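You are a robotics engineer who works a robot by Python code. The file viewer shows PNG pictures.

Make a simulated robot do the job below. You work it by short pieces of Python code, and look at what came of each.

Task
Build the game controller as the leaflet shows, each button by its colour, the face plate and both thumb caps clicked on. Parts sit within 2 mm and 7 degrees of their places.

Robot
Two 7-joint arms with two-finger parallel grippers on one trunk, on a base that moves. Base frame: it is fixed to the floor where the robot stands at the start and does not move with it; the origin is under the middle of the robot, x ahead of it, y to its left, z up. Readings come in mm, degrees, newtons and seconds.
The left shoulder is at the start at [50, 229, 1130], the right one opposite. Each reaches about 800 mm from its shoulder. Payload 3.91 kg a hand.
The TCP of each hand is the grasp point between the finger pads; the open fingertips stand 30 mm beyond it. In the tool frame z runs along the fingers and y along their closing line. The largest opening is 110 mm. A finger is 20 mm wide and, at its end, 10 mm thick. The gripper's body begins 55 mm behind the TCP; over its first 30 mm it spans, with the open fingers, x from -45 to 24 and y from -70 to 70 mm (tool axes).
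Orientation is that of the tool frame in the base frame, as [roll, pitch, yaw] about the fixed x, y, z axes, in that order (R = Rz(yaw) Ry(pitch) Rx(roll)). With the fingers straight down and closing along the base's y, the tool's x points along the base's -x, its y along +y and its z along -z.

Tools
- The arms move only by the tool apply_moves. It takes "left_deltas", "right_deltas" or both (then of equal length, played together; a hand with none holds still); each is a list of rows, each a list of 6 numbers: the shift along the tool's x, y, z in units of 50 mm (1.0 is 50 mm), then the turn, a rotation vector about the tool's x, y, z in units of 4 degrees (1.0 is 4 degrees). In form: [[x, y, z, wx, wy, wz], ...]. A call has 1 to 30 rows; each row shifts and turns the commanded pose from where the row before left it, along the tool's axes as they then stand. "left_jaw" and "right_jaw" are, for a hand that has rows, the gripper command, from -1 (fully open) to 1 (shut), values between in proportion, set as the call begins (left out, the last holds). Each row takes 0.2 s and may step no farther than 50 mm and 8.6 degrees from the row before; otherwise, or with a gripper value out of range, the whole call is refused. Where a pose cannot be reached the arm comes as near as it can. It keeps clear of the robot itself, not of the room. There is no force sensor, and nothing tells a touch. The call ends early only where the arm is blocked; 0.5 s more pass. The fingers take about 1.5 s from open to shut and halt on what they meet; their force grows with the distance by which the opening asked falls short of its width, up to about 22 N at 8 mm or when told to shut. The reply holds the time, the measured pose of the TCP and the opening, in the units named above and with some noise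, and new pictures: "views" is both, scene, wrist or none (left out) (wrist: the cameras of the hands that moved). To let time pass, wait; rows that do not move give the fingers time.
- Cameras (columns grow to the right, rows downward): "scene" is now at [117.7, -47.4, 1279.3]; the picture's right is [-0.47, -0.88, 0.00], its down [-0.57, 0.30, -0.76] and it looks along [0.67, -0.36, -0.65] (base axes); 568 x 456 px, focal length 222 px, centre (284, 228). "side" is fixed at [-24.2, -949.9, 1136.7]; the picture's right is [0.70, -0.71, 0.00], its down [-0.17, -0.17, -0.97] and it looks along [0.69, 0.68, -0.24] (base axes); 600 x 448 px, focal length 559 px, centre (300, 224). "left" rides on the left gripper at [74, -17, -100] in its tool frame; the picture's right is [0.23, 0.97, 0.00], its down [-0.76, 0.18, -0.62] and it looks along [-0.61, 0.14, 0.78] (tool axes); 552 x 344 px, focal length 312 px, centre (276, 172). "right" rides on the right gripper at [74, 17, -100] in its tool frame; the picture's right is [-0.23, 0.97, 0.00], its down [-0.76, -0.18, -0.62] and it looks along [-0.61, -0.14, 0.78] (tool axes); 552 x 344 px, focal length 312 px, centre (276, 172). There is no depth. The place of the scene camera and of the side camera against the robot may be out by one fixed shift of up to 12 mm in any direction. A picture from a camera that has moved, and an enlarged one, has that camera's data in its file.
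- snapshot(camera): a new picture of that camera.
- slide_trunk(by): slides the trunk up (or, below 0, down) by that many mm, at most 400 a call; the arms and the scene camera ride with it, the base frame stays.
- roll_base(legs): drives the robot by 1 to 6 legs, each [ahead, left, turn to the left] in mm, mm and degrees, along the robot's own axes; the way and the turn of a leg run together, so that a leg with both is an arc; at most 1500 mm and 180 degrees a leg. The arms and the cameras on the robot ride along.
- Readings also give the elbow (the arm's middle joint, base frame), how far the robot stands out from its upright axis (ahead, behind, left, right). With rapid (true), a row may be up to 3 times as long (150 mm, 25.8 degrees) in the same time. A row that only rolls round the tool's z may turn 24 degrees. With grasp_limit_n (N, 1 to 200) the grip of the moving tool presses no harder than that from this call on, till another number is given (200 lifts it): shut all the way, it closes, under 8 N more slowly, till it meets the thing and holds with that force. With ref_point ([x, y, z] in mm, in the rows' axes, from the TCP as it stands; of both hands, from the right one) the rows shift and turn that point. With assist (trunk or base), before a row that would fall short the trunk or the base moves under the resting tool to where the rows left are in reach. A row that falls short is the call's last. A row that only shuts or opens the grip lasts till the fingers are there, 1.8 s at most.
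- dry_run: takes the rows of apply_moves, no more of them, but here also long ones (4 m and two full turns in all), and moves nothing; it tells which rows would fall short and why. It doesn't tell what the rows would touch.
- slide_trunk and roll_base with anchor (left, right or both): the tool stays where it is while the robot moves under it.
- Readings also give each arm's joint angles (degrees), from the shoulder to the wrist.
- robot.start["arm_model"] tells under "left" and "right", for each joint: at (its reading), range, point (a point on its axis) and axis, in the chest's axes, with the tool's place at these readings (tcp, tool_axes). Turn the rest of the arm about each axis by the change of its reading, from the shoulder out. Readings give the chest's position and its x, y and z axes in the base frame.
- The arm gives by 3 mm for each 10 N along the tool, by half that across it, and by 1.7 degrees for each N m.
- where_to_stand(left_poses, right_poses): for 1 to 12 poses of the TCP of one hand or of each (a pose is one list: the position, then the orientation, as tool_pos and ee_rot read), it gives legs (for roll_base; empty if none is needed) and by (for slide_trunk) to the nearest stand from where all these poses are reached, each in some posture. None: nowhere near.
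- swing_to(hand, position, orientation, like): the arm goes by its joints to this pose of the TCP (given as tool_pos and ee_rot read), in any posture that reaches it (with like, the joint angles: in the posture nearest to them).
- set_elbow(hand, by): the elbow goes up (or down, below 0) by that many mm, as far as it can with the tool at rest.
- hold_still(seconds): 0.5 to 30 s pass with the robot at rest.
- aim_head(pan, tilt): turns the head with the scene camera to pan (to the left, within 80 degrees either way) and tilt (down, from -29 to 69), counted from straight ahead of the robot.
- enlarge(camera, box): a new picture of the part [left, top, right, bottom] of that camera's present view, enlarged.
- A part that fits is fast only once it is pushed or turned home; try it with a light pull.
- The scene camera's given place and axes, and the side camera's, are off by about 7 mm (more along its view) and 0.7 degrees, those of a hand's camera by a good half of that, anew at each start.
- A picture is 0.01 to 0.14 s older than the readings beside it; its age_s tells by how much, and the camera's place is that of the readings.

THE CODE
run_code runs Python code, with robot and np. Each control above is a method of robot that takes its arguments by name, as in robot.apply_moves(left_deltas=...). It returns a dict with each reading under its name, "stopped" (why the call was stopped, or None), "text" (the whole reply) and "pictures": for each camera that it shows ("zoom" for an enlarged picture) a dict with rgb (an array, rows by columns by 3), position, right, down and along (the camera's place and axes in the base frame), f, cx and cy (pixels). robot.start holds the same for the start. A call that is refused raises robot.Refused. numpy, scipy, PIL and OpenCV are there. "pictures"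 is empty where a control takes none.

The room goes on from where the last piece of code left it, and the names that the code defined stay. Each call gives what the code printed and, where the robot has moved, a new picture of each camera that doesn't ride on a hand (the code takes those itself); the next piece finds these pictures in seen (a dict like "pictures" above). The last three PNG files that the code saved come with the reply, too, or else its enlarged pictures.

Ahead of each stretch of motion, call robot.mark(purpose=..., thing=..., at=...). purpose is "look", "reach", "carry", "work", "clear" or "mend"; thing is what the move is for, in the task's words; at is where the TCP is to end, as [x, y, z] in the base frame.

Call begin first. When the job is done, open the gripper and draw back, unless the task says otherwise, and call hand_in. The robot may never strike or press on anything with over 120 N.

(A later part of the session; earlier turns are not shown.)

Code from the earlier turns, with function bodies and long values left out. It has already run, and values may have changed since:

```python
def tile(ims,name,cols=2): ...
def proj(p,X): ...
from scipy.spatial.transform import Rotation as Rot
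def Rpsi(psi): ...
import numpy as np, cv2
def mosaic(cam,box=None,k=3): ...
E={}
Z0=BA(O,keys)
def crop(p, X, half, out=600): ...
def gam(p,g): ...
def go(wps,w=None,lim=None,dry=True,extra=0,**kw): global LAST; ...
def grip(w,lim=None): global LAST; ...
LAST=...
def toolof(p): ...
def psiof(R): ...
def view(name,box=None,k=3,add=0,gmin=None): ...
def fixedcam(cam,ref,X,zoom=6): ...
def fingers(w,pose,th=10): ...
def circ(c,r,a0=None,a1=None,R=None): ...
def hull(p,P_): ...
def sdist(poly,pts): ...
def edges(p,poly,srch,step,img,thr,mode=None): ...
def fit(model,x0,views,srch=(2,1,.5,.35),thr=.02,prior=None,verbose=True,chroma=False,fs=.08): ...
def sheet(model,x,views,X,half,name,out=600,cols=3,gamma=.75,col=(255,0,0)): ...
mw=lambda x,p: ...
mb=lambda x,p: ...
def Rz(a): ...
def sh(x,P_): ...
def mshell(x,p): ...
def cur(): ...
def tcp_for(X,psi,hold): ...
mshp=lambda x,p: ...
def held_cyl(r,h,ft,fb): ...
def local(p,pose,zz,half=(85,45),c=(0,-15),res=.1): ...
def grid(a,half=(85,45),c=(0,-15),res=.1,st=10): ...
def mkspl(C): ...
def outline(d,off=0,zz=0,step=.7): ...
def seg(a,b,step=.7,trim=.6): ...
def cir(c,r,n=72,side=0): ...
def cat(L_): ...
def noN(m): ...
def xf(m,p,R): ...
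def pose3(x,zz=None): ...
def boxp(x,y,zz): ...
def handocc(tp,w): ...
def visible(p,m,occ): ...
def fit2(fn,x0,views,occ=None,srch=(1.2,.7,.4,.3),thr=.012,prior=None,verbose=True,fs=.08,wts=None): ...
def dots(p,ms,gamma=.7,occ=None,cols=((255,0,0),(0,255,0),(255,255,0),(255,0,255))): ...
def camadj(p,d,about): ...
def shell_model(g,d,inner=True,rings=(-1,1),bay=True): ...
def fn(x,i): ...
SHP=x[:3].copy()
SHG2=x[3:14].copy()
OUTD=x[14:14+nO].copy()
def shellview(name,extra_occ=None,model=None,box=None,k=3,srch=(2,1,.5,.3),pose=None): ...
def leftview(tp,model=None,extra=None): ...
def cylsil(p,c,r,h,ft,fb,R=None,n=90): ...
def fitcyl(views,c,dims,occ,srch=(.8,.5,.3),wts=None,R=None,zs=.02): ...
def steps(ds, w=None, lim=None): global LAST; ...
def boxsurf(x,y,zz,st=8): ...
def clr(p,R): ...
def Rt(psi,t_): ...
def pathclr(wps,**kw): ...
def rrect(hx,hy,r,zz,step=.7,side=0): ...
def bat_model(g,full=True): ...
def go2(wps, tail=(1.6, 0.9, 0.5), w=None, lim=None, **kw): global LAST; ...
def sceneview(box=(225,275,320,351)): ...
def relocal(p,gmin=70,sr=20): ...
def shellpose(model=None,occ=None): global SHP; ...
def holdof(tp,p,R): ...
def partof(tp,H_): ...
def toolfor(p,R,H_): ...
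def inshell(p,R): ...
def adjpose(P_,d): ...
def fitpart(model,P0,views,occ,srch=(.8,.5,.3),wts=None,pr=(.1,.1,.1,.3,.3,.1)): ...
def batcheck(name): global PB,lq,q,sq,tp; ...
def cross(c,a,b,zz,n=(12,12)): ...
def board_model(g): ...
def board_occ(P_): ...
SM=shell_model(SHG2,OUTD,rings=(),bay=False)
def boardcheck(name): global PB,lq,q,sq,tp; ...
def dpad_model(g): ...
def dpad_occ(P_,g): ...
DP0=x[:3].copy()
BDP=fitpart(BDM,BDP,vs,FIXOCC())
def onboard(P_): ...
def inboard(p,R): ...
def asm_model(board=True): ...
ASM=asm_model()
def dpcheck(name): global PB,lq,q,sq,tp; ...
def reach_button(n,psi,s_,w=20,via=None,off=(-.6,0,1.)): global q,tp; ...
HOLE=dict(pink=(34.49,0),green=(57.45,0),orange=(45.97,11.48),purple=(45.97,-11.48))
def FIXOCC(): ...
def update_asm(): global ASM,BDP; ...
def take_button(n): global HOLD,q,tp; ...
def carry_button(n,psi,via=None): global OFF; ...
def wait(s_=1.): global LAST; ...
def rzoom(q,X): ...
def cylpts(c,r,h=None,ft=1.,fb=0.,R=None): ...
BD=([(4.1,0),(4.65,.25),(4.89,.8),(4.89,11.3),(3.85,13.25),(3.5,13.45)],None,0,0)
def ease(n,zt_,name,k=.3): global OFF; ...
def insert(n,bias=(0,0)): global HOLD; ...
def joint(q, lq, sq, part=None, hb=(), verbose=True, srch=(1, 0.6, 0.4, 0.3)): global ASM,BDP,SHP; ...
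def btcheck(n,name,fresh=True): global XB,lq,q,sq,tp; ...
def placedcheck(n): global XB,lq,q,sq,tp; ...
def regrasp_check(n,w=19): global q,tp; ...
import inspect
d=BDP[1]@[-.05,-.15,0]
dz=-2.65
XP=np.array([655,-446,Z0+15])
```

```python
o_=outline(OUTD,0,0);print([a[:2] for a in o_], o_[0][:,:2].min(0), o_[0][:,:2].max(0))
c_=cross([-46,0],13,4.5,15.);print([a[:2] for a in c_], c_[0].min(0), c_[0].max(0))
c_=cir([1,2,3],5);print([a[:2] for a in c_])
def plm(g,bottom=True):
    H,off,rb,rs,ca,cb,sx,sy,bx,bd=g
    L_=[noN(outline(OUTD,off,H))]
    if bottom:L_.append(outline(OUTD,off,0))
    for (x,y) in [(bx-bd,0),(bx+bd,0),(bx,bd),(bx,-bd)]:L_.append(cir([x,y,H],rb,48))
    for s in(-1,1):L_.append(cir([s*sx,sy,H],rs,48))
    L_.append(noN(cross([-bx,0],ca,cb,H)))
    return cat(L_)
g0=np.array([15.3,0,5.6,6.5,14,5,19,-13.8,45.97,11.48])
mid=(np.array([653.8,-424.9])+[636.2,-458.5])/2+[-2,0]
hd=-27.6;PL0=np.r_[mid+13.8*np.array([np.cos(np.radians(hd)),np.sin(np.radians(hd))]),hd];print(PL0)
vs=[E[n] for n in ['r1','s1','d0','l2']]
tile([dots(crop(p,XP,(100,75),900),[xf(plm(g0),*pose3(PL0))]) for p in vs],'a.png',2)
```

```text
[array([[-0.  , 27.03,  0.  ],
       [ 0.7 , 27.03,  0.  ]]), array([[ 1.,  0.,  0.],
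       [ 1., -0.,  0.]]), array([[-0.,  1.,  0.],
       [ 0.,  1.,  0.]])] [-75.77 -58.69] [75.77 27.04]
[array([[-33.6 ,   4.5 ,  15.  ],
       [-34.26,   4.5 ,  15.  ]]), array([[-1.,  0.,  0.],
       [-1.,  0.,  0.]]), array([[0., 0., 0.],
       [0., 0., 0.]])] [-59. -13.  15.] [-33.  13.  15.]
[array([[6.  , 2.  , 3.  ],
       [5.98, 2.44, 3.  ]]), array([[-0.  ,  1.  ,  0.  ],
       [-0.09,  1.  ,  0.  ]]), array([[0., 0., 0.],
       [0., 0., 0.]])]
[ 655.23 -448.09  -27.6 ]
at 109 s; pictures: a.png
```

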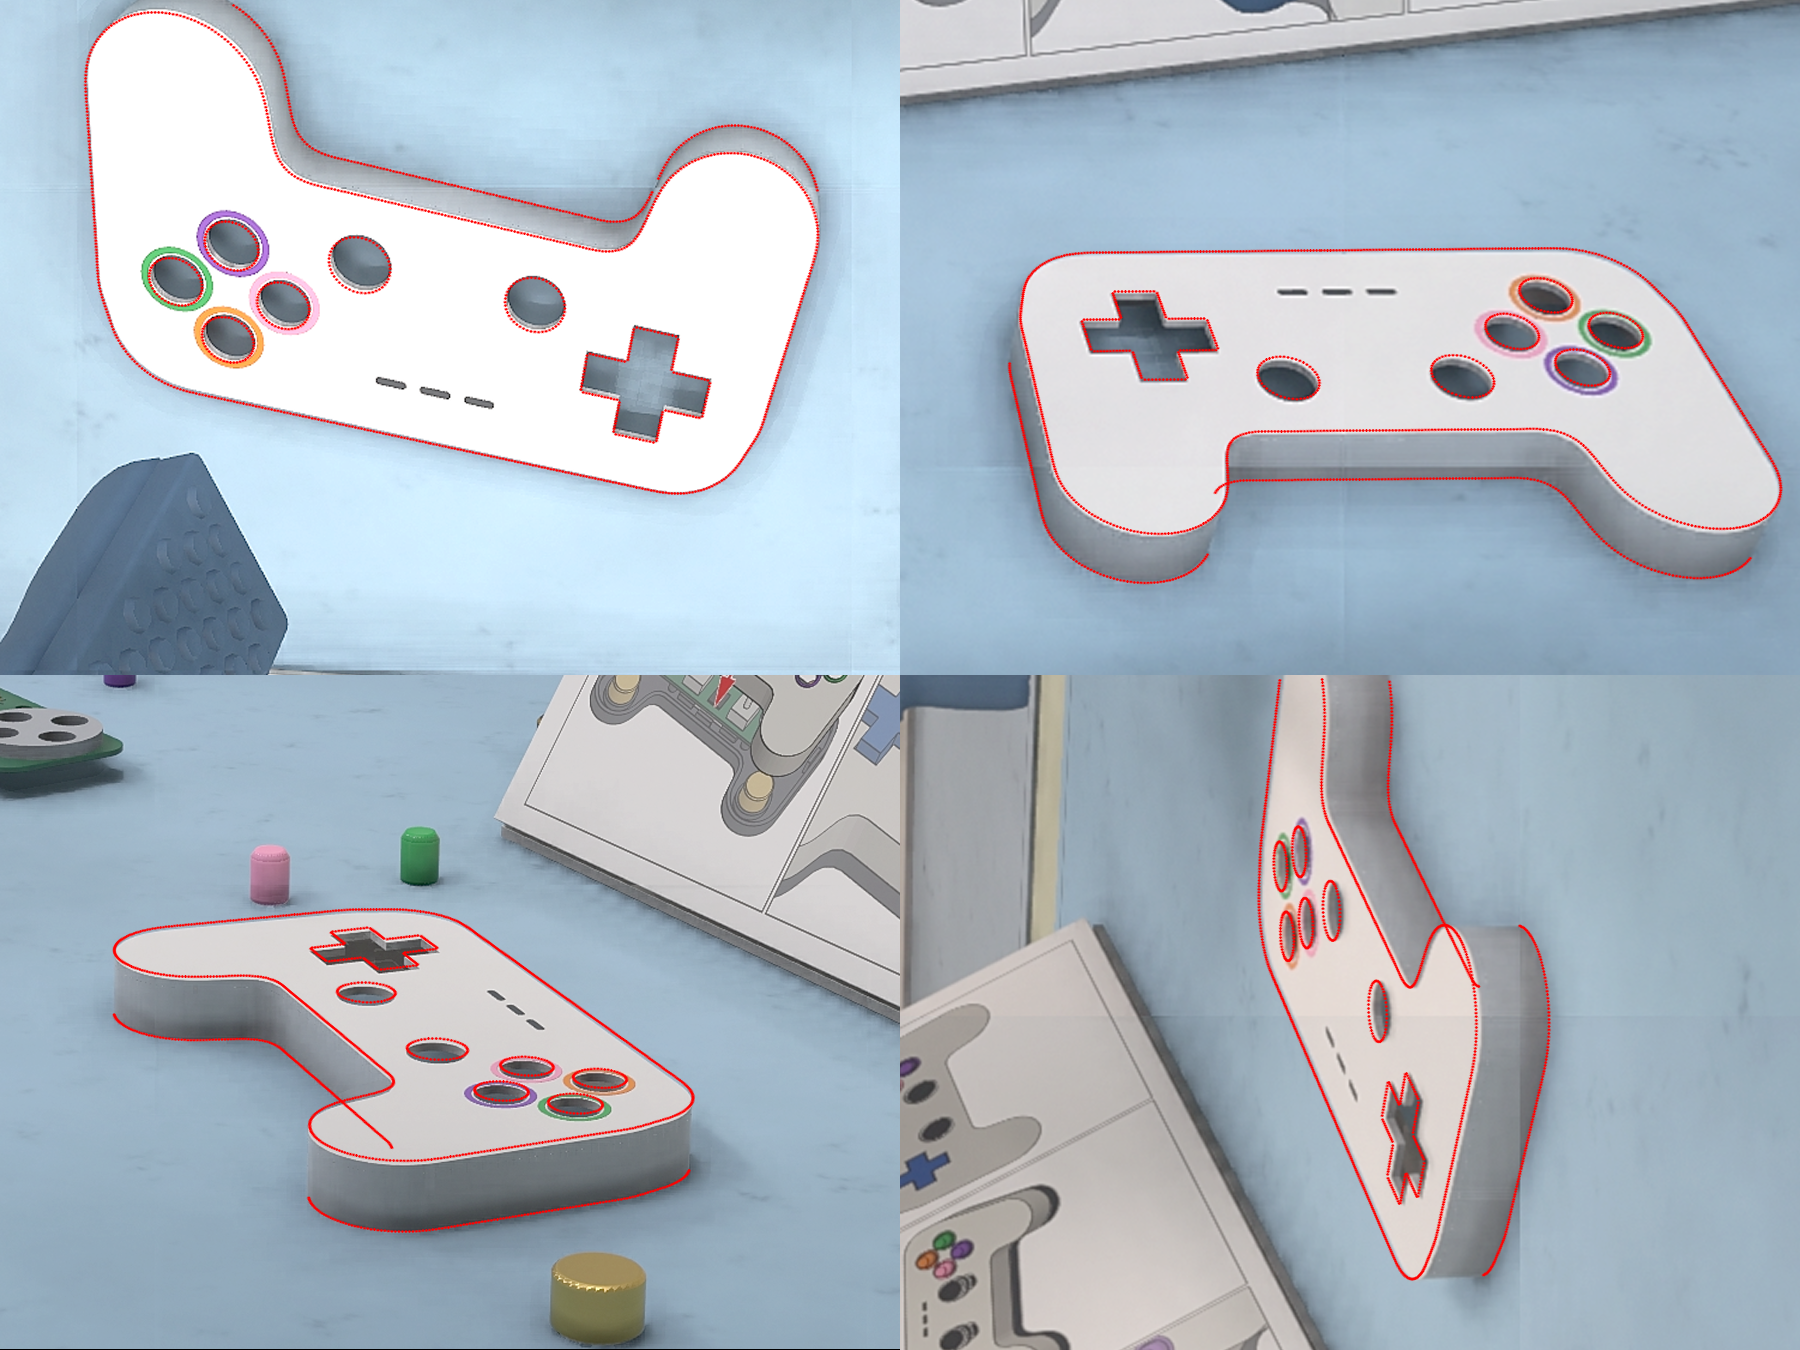

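```python
def plm(g,bottom=True):
    H,off,rb,rs,ca,cb,sx,sy,bx,bd,rr=g
    L_=[noN(outline(OUTD,off,H))]
    if bottom:L_.append(outline(OUTD,off,0))
    for (x,y) in [(bx-bd,0),(bx+bd,0),(bx,bd),(bx,-bd)]:L_+= [cir([x,y,H],rb,40),cir([x,y,H],rr,48)]
    for s in(-1,1):L_.append(cir([s*sx,sy,H],rs,48))
    L_.append(noN(cross([-bx,0],ca,cb,H)))
    return cat(L_)
g0=np.array([14.5,0,5.5,6.2,13.7,4.9,19,-13.8,45.97,11.48,7.4])
fn=lambda x,i:(vs[i],xf(plm(x[3:]),*pose3(x[:3])))
x=fit2(fn,np.r_[PL0,g0],vs,srch=(.9,.5,.3,.25),wts=[1,1,.8,.6])
PLP=x[:3];PLG=x[3:];PLM=plm(PLG)
tile([dots(crop(p,XP,(100,75),900),[xf(PLM,*pose3(PLP))]) for p in vs],'a.png',2)
for p in vs:
    print(fit2(lambda x,i:(p,xf(PLM,*pose3(x))),PLP,[p],srch=(.5,.3),verbose=False)-PLP)
```

```text
fit2 [ 655.23 -448.06  -27.79   14.38    0.06    5.45    6.35   14.12    5.13   18.97  -13.89   45.94   11.49    7.64] sd [0.01 0.01 0.01 0.01 0.   0.01 0.01 0.02] [(1507, 0.051, 0.93), (1565, 0.055, 0.83), (1526, 0.027, 0.99), (1514, 0.056, 0.82)]
[-0.04 -0.01  0.  ]
[ 0.03  0.02 -0.  ]
[ 0.01 -0.02 -0.01]
[0.05 0.01 0.03]
at 109 s; pictures: a.png
```

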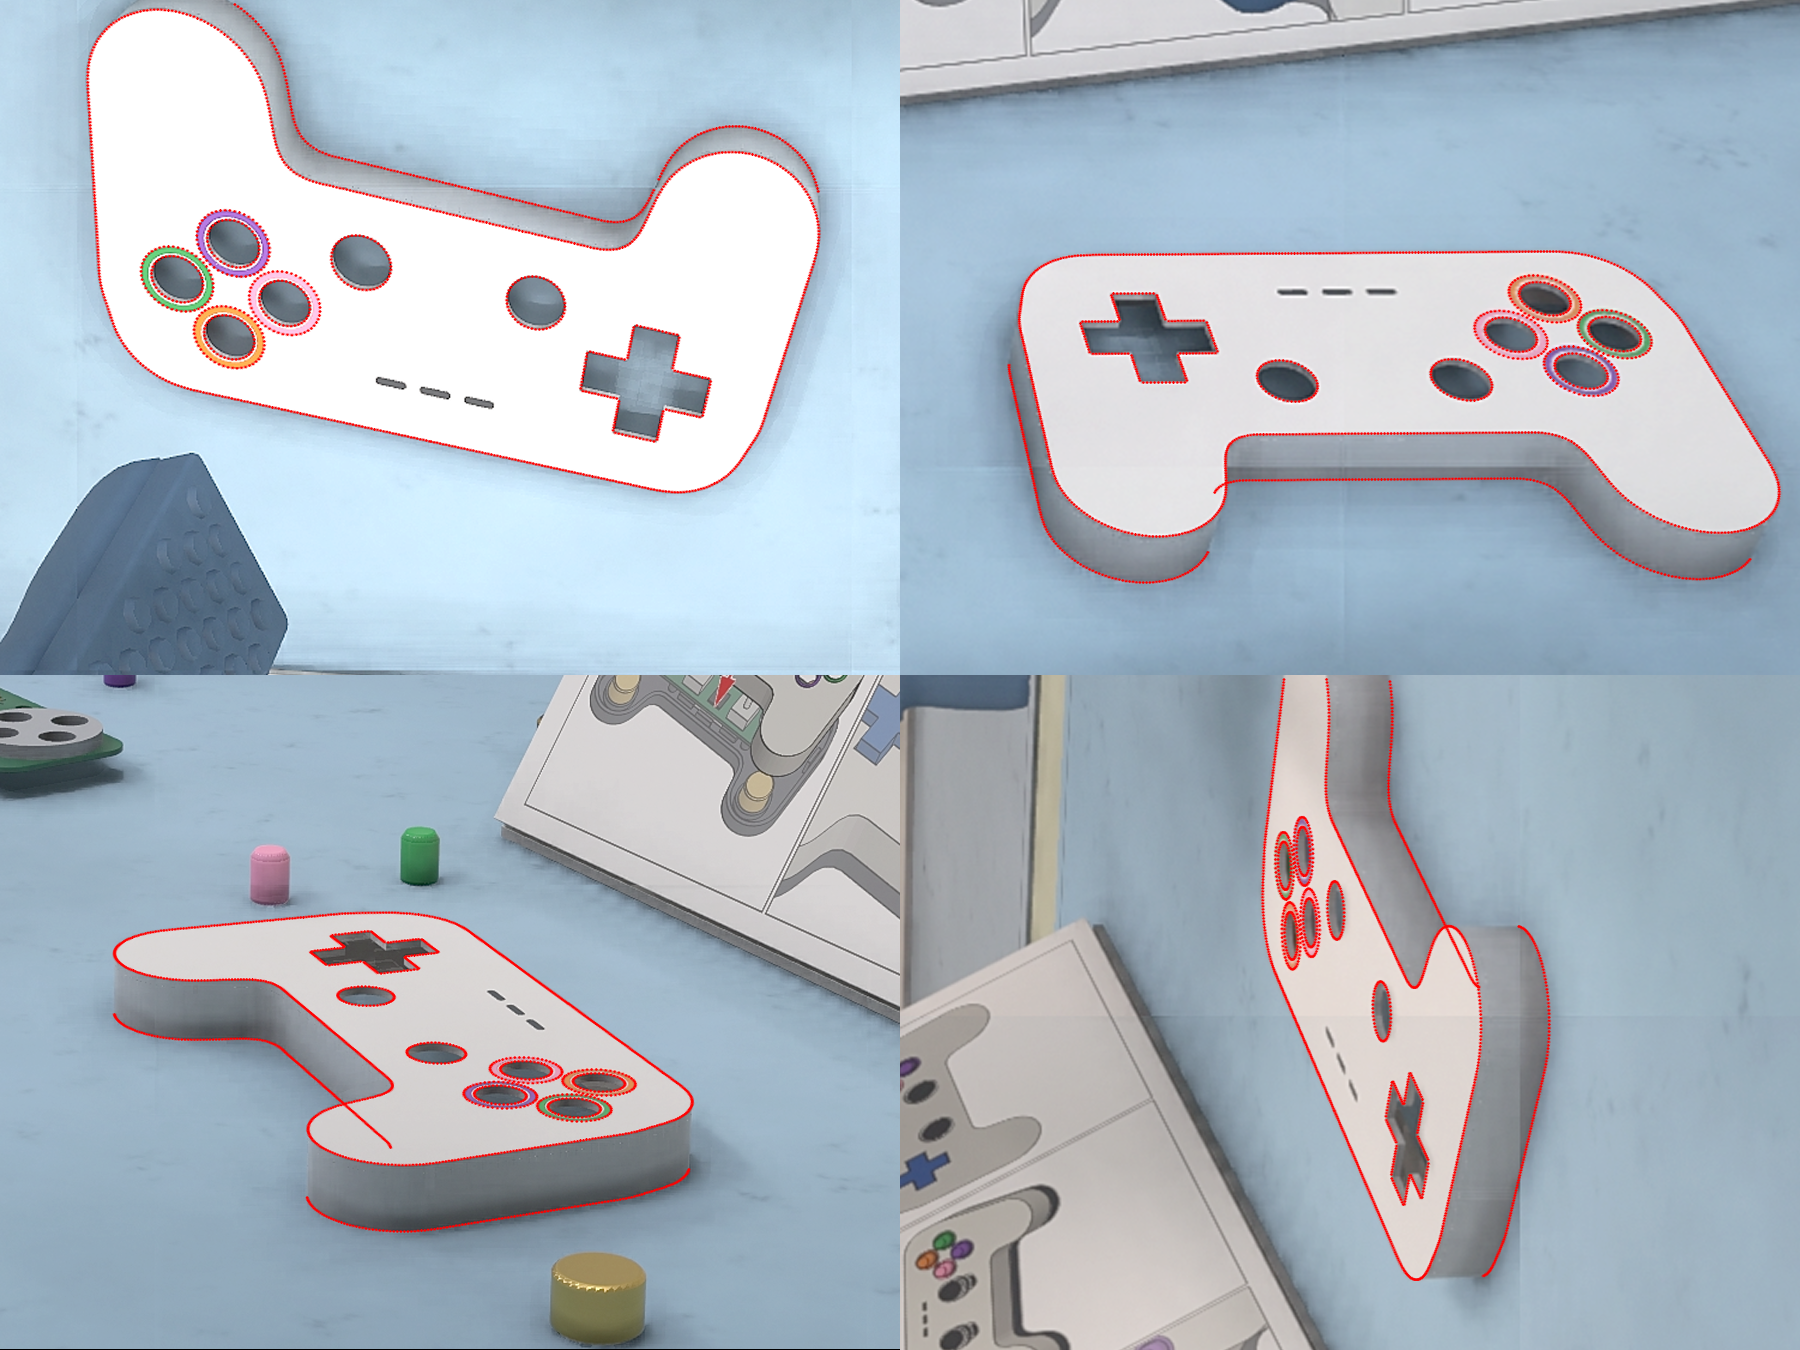

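```python
lf=mosaic('side',[370,100,600,350],5)
from PIL import Image
Image.fromarray(lf['rgb']).save('a.png');print(lf['rgb'].shape)
XC=np.array([490,-606,Z0+12])
tile([crop(E[n],XC,(55,40),800) for n in ['s0','d0','r2','l2']],'b.png',2)
for n,p in E.items():
    try:
        u=proj(p,XC[None])[0] if np.ndim(proj(p,XC[None]))==2 else proj(p,XC)
        h,w=p['rgb'].shape[:2];dd=(XC-p['position'])@p['along']
        if dd>0 and 0<u[0]<w and 0<u[1]<h:print(n,np.round(u),round(dd),round(p['f']/dd,1),p['position'])
    except Exception as e:print(n,e)
```

```text
(1250, 1150, 3)
s1 [1683.  511.] 587 2.3 [ 359.3   -17.64 1271.93]
s0 [1364.  315.] 751 1.8 [ 108.38  -37.87 1271.92]
d0 [1567.  954.] 672 5.0 [ -24.52 -956.85 1128.39]
r0 [821. 731.] 462 4.0 [ 248.25 -337.07 1170.12]
r2 [578. 538.] 239 3.9 [ 587.62 -472.73 1000.45]
l2 [351. 254.] 818 2.3 [ 551.48  274.5  1037.57]
l3 [ 72. 255.] 818 2.3 [ 551.78  274.44 1037.68]
l4 [ 72. 255.] 818 2.3 [ 551.72  274.53 1037.74]
r22 [192. 596.] 172 5.4 [ 643.07 -670.01  941.53]
r23 [197. 592.] 173 5.4 [ 643.44 -669.55  942.68]
l5 [ 72. 255.] 818 2.3 [ 551.7   274.43 1037.83]
at 109 s; pictures: a.png, b.png
```

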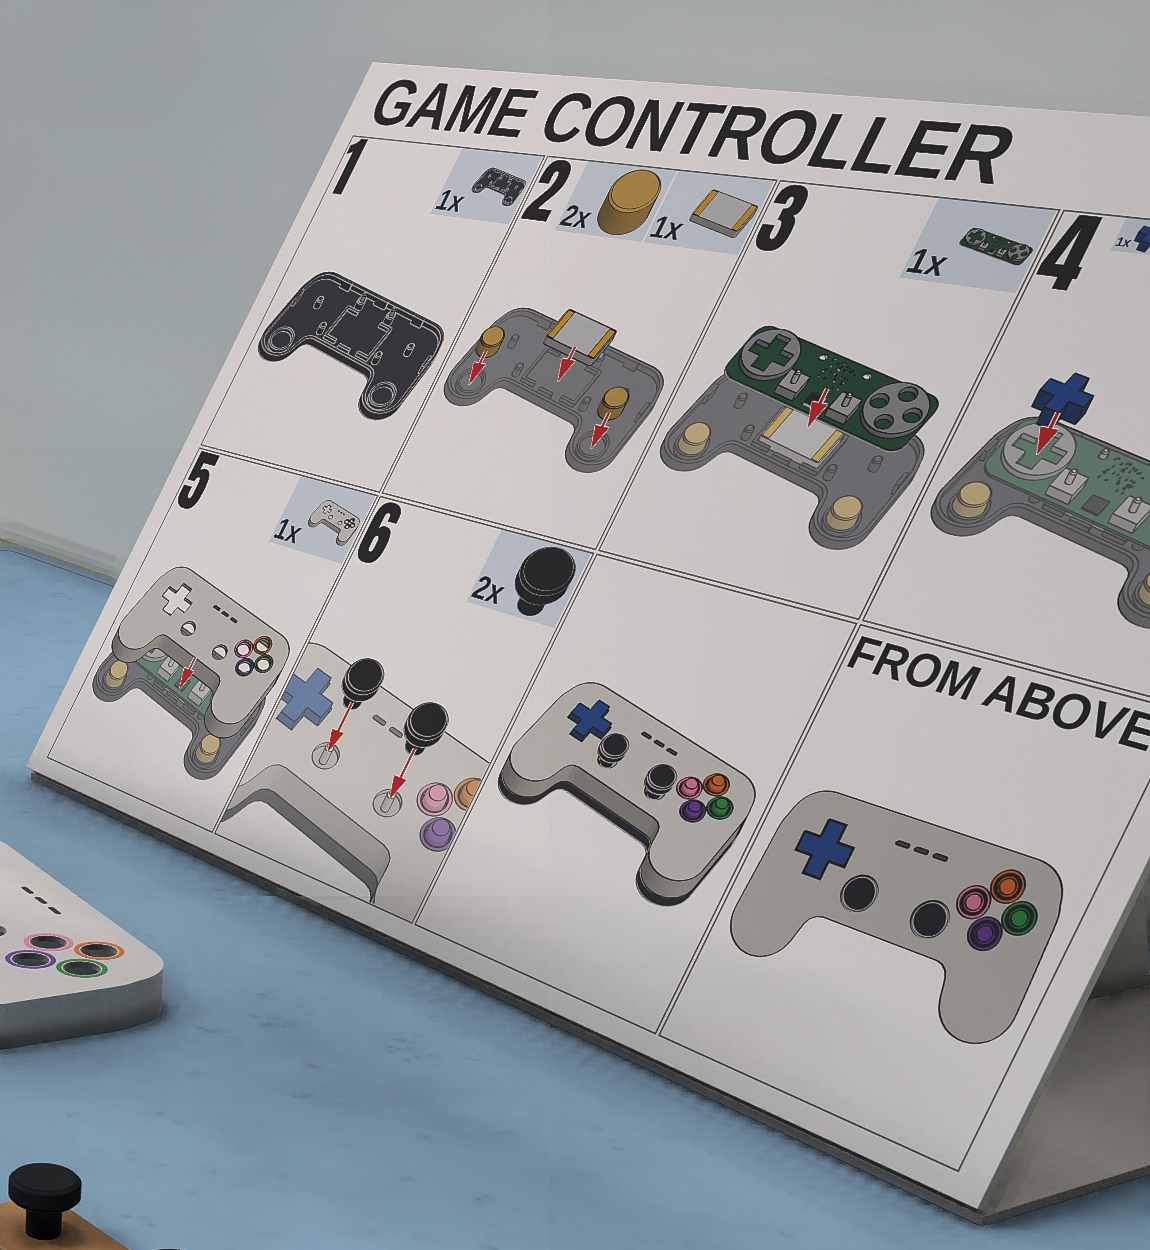

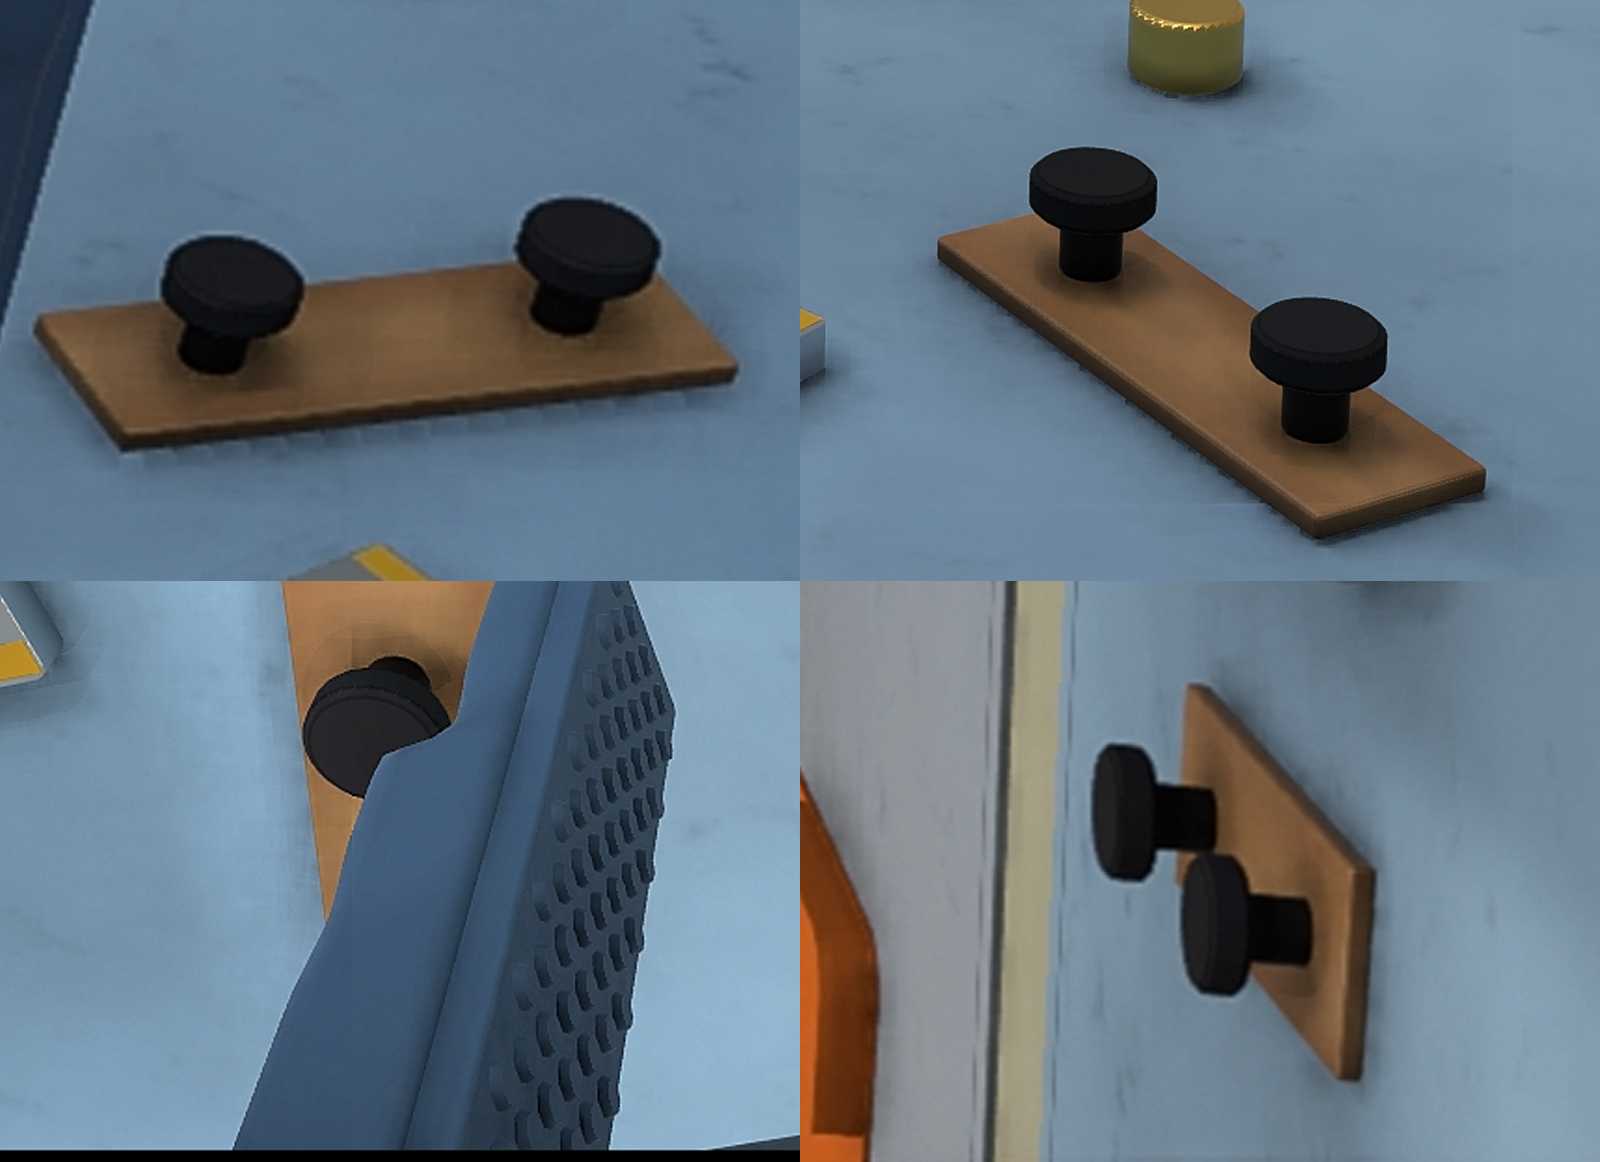

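```python
o_=outline(OUTD,0,0)[0];m_=np.abs(o_[:,0])<10;print(o_[m_&(o_[:,1]<0),1].mean(),o_[m_&(o_[:,1]>0),1].mean())
YC=(o_[m_&(o_[:,1]<0),1].mean()+o_[m_&(o_[:,1]>0),1].mean())/2
psi=PLP[2]-90;g=sh(PLP,[0,YC,33.5])-np.array([-.7,-.2,1.5]);print(g,psi)
wps=[(cur()+[0,0,50],None),(g+[0,0,50],psi),(g,psi)];print(pathclr(wps,blend=28))
print(clr(g,Rpsi(psi)))
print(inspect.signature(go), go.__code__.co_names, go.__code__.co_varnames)
print(robot.start['arm_model']['right'])
```

```text
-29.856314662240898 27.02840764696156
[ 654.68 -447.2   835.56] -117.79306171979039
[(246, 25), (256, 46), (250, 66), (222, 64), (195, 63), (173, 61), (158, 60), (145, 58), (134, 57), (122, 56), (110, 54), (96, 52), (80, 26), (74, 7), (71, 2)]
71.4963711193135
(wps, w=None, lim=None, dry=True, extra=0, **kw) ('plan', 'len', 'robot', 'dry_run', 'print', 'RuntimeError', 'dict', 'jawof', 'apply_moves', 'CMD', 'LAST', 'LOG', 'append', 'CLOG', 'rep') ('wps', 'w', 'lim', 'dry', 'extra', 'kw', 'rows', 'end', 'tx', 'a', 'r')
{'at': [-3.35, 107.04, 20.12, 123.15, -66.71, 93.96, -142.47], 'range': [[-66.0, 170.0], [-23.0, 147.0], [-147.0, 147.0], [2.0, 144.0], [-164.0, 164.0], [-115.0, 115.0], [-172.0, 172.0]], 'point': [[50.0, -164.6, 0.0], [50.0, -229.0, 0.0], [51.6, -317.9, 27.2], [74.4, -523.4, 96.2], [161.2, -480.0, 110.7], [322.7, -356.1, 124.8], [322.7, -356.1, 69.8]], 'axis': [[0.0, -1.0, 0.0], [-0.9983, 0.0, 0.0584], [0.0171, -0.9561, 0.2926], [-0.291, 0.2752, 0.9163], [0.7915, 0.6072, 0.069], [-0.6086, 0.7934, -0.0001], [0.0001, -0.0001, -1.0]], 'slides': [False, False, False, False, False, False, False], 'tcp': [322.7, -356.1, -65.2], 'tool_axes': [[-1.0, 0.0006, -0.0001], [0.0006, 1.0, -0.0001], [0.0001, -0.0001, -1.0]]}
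at 109 s; pictures: none, as the robot has not moved
```

```python
robot.mark(purpose='reach',thing='face plate',at=list(g))
go(wps,w=70,blend=28,acc=11)
q=view('p_plate');tp=toolof(q);sq=fixedcam('side','d0',sh(PLP,[0,-10,8]))
oc=handocc(tp,70)
PP=fitpart(PLM,pose3(PLP),[q,sq],oc);H_=holdof(tp,*PP);print('plate moved',PP[0]-pose3(PLP)[0],'hold',H_)
print('tcp in plate',PP[1].T@(tp[0]-PP[0]),'dpsi',psiof(tp[1])-(PLP[2]-90))
tile([dots(crop(p,sh(PLP,[0,-10,12]),(90,62),900),[xf(PLM,*PP)],.8,oc) for p in(q,sq)],'a.png',2)
```

```text
16 rows right read [ 654.5 -450.1  836.1] [-179.8, -0.1, 62.1] w 69.9 | read-cmd [-0.18 -2.9   0.54] [ 0.18  0.13 -0.11] | q [73.2, 79.8, -89.8, 95.4, -94.4, 74.2, -45.9] elb [374.9, -509.8, 1109.0] chest z 1131.4 t 112.5 stopped None
loc: n 40 med 0.069 inl 0.88 sd [0.18 0.39 0.13 0.12 0.05 0.04]
vis tool [ 654.07 -448.45  837.73] psi -117.95 tilt [-0.08  0.17] | vis-cmd [-0.62 -1.25  2.17] [ 0.17  0.08 -0.15] | vis-read [-0.43  1.65  1.63] [-0.02 -0.05 -0.05]
fit2 [ 0.06  0.04 -0.02  0.01  0.01 -0.01] sd [0.01 0.01 0.01 0.01 0.01 0.01] [(816, 0.072, 0.9), (1351, 0.03, 0.98)]
plate moved [ 0.06  0.04 -0.02] hold (array([ 0.89,  0.97, 34.2 ]), array([[-1.,  0.,  0.],
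       [ 0.,  1., -0.],
       [-0., -0., -1.]]))
tcp in plate [ 0.95 -0.89 34.2 ] dpsi -0.15398468631974538
at 113 s; pictures: scene, side, a.png
```

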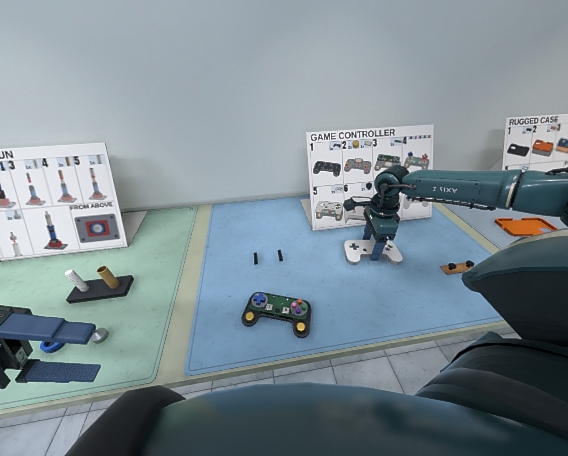

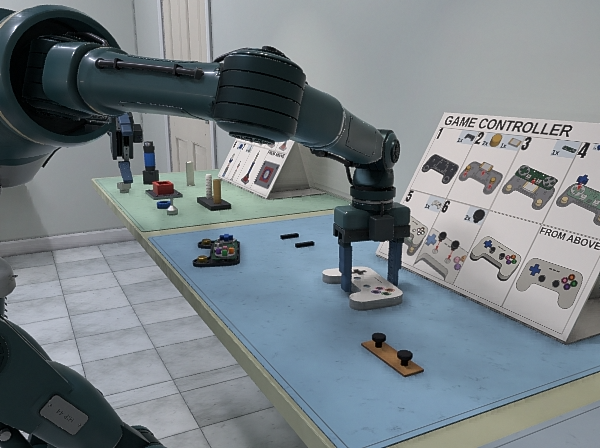

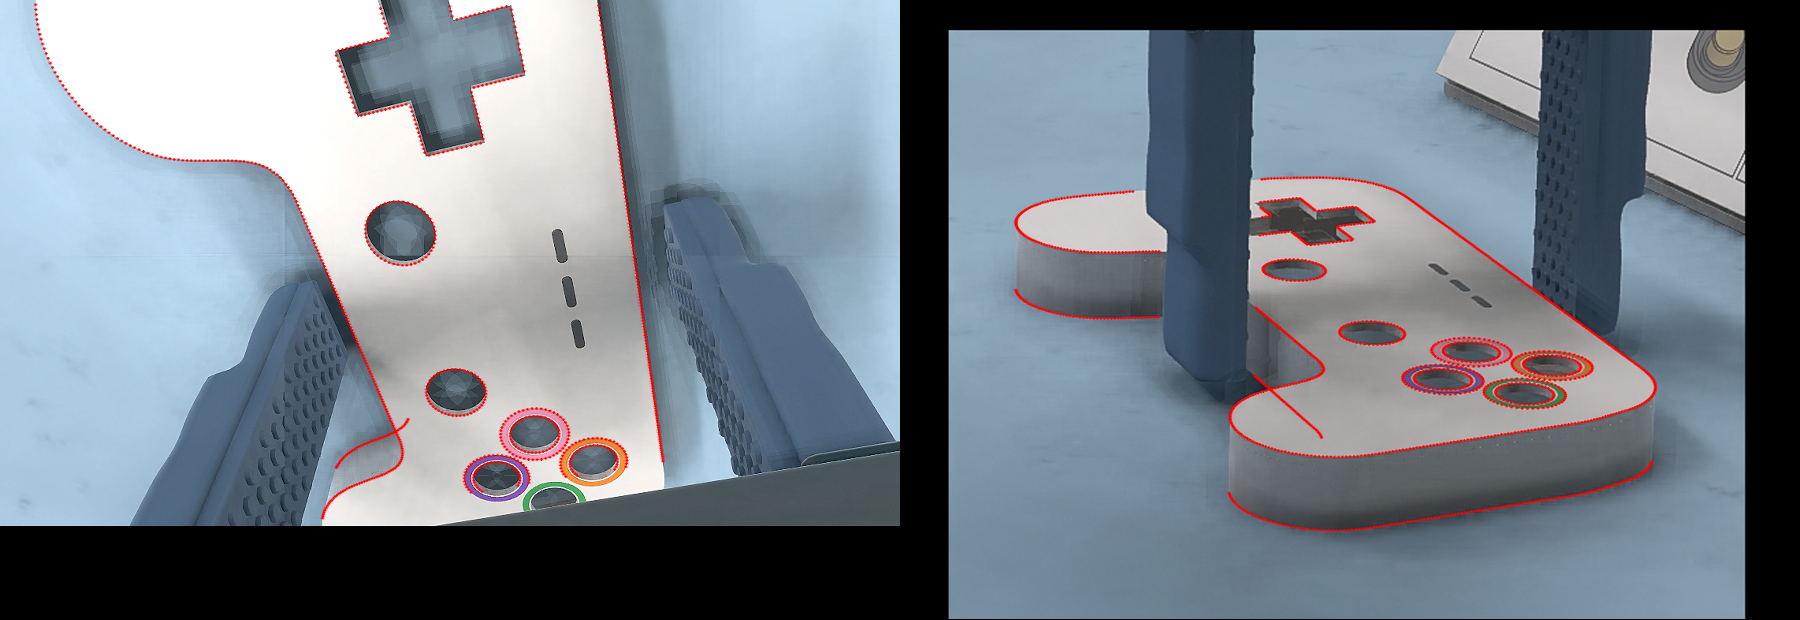

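```python
grip(0,lim=22);w=LAST['right_gripper_width']
q=view('g_plate');tp=toolof(q);sq=fixedcam('side','d0',sh(PLP,[0,-10,8]));oc=handocc(tp,w)
PP=fitpart(PLM,PP,[q,sq],oc);HP=holdof(tp,*PP);print('plate moved',PP[0]-pose3(PLP)[0],'hold',HP[0],np.degrees(Rot.from_matrix(HP[1]@np.diag([-1,1,-1.])).as_rotvec()))
tile([dots(crop(p,sh(PLP,[0,-10,12]),(90,62),900),[xf(PLM,*PP)],.8,oc) for p in(q,sq)],'a.png',2)
vs=update_asm();BC={}
for n in HOLE:
    others=[cylpts(onboard([*HOLE[m],.2]),4.9,13.3,0,0) for m in HOLE if m!=n]+[cylpts(onboard([45.97,0,-1]),18,5.3,0,0)*1]
    BC[n]=fitcyl(vs,onboard([*HOLE[n],.2]),BD,others[:3],zs=1.);print(n,pose3(SHP)[1].T@(BC[n]-pose3(SHP)[0])-[*HOLE[n],11.6])
tile([dots(crop(p,sh(SHP,[0,-5,12]),(85,50),930),[xf(ASM,*pose3(SHP))]+[cylsil(p,BC[n],*BD) for n in BC],.7) for p in vs],'b.png',2)
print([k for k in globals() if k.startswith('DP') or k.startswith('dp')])
```

```text
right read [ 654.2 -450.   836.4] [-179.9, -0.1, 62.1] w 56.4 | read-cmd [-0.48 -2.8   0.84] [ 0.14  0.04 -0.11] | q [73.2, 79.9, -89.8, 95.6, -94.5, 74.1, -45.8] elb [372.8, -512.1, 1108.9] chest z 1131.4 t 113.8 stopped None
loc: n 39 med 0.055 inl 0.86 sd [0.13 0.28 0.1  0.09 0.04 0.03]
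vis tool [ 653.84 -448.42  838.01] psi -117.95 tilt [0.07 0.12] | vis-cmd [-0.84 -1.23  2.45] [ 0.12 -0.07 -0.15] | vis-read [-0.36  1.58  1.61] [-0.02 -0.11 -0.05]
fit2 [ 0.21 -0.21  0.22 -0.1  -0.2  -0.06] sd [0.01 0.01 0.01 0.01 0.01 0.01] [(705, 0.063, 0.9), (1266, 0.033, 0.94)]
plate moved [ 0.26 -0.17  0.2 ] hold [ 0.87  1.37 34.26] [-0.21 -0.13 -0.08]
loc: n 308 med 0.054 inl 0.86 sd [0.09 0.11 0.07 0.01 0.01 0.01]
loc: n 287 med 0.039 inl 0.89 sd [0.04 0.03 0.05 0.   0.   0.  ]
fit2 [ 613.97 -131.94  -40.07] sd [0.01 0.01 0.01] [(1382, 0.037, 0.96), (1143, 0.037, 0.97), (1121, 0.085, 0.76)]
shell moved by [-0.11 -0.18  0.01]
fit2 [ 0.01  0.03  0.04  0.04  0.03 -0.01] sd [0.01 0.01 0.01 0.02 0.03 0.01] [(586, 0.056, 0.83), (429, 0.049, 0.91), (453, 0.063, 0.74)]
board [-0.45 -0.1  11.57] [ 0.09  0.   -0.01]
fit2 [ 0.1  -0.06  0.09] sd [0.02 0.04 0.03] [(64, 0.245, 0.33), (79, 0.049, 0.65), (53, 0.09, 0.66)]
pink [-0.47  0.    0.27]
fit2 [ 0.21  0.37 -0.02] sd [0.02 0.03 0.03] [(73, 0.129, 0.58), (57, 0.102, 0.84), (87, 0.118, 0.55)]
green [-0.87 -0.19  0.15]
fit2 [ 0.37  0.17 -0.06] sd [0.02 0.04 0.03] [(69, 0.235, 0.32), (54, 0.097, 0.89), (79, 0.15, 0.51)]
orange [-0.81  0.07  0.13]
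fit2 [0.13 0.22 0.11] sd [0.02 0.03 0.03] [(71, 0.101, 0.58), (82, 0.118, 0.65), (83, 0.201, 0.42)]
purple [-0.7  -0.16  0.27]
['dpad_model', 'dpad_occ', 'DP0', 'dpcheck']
at 114 s; pictures: scene, side, a.png, b.png
```

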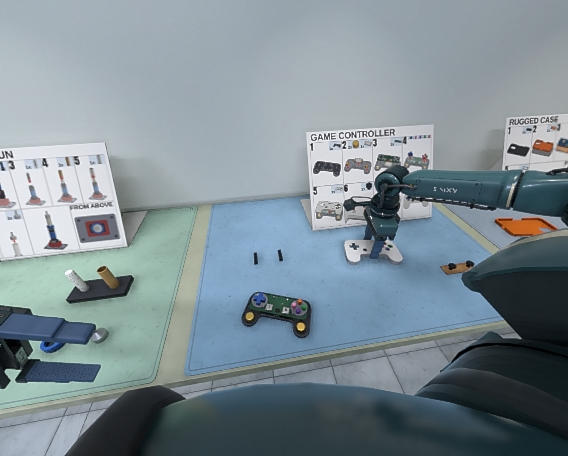

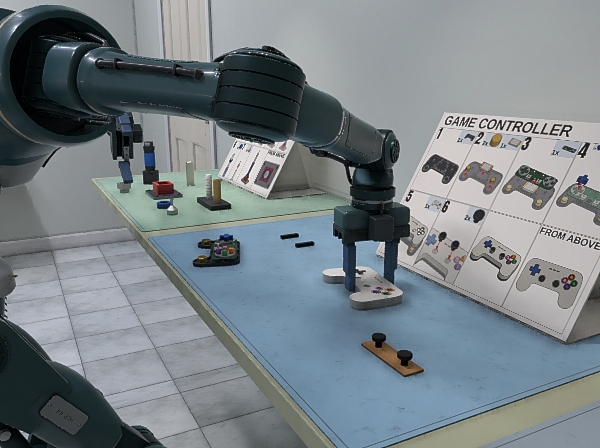

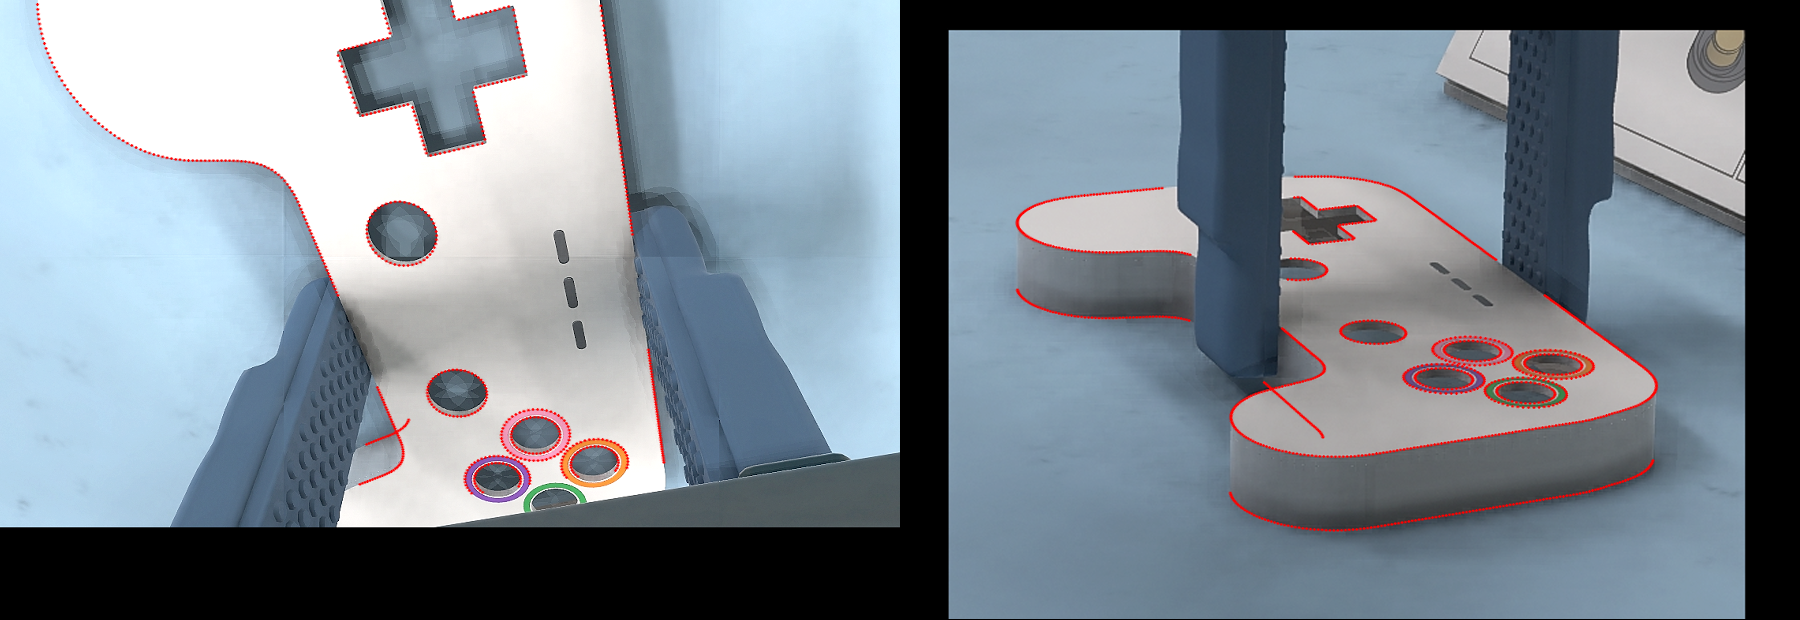

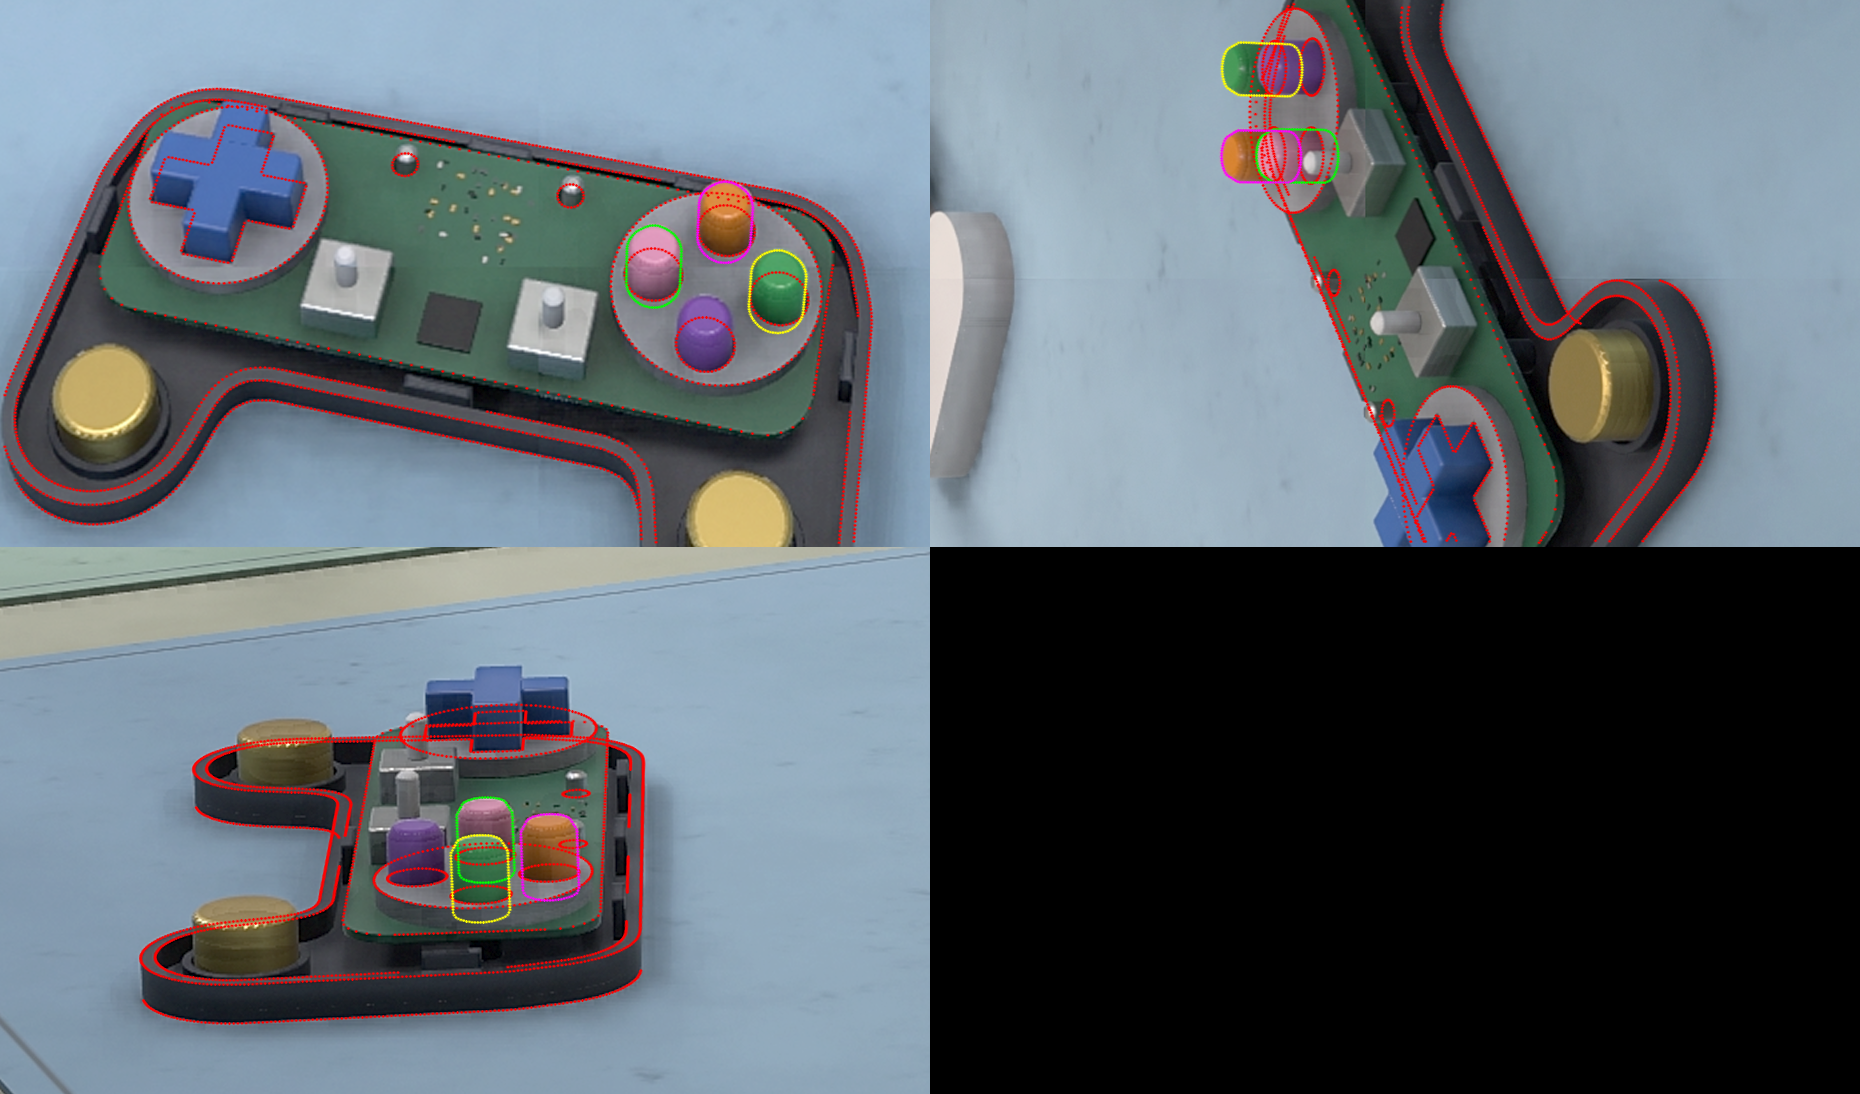

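```python
def dtop(x):
    a,b,H=x[3:6]
    m=cat([noN(cross([0,0],a,b,H))])
    R=pose3(SHP)[1]@Rot.from_euler('z',x[2],degrees=True).as_matrix()
    return xf(m,sh(SHP,[-45.97+x[0],x[1],0]),R)
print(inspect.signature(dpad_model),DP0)
x=fit2(lambda x,i:(vs[i],dtop(x)),np.array([-.4,0,0,13.5,4.5,25.]),vs,srch=(.8,.5,.3))
DPX=x
tile([dots(crop(p,sh(SHP,[-46,0,22]),(24,18),620),[dtop(x)],.7) for p in vs]+[gam(crop(p,sh(SHP,[-46,0,22]),(24,18),620)['rgb'],.7) for p in vs],'a.png',3)
tile([gam(crop(p,sh(SHP,X),(14,10),620)['rgb'],.55) for X in ([70.4,0,8],[0,-26,8]) for p in vs],'b.png',3)
```

```text
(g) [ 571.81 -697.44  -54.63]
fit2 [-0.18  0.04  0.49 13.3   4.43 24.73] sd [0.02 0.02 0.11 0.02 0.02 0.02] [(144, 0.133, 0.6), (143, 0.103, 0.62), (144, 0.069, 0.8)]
at 114 s; pictures: a.png, b.png
```

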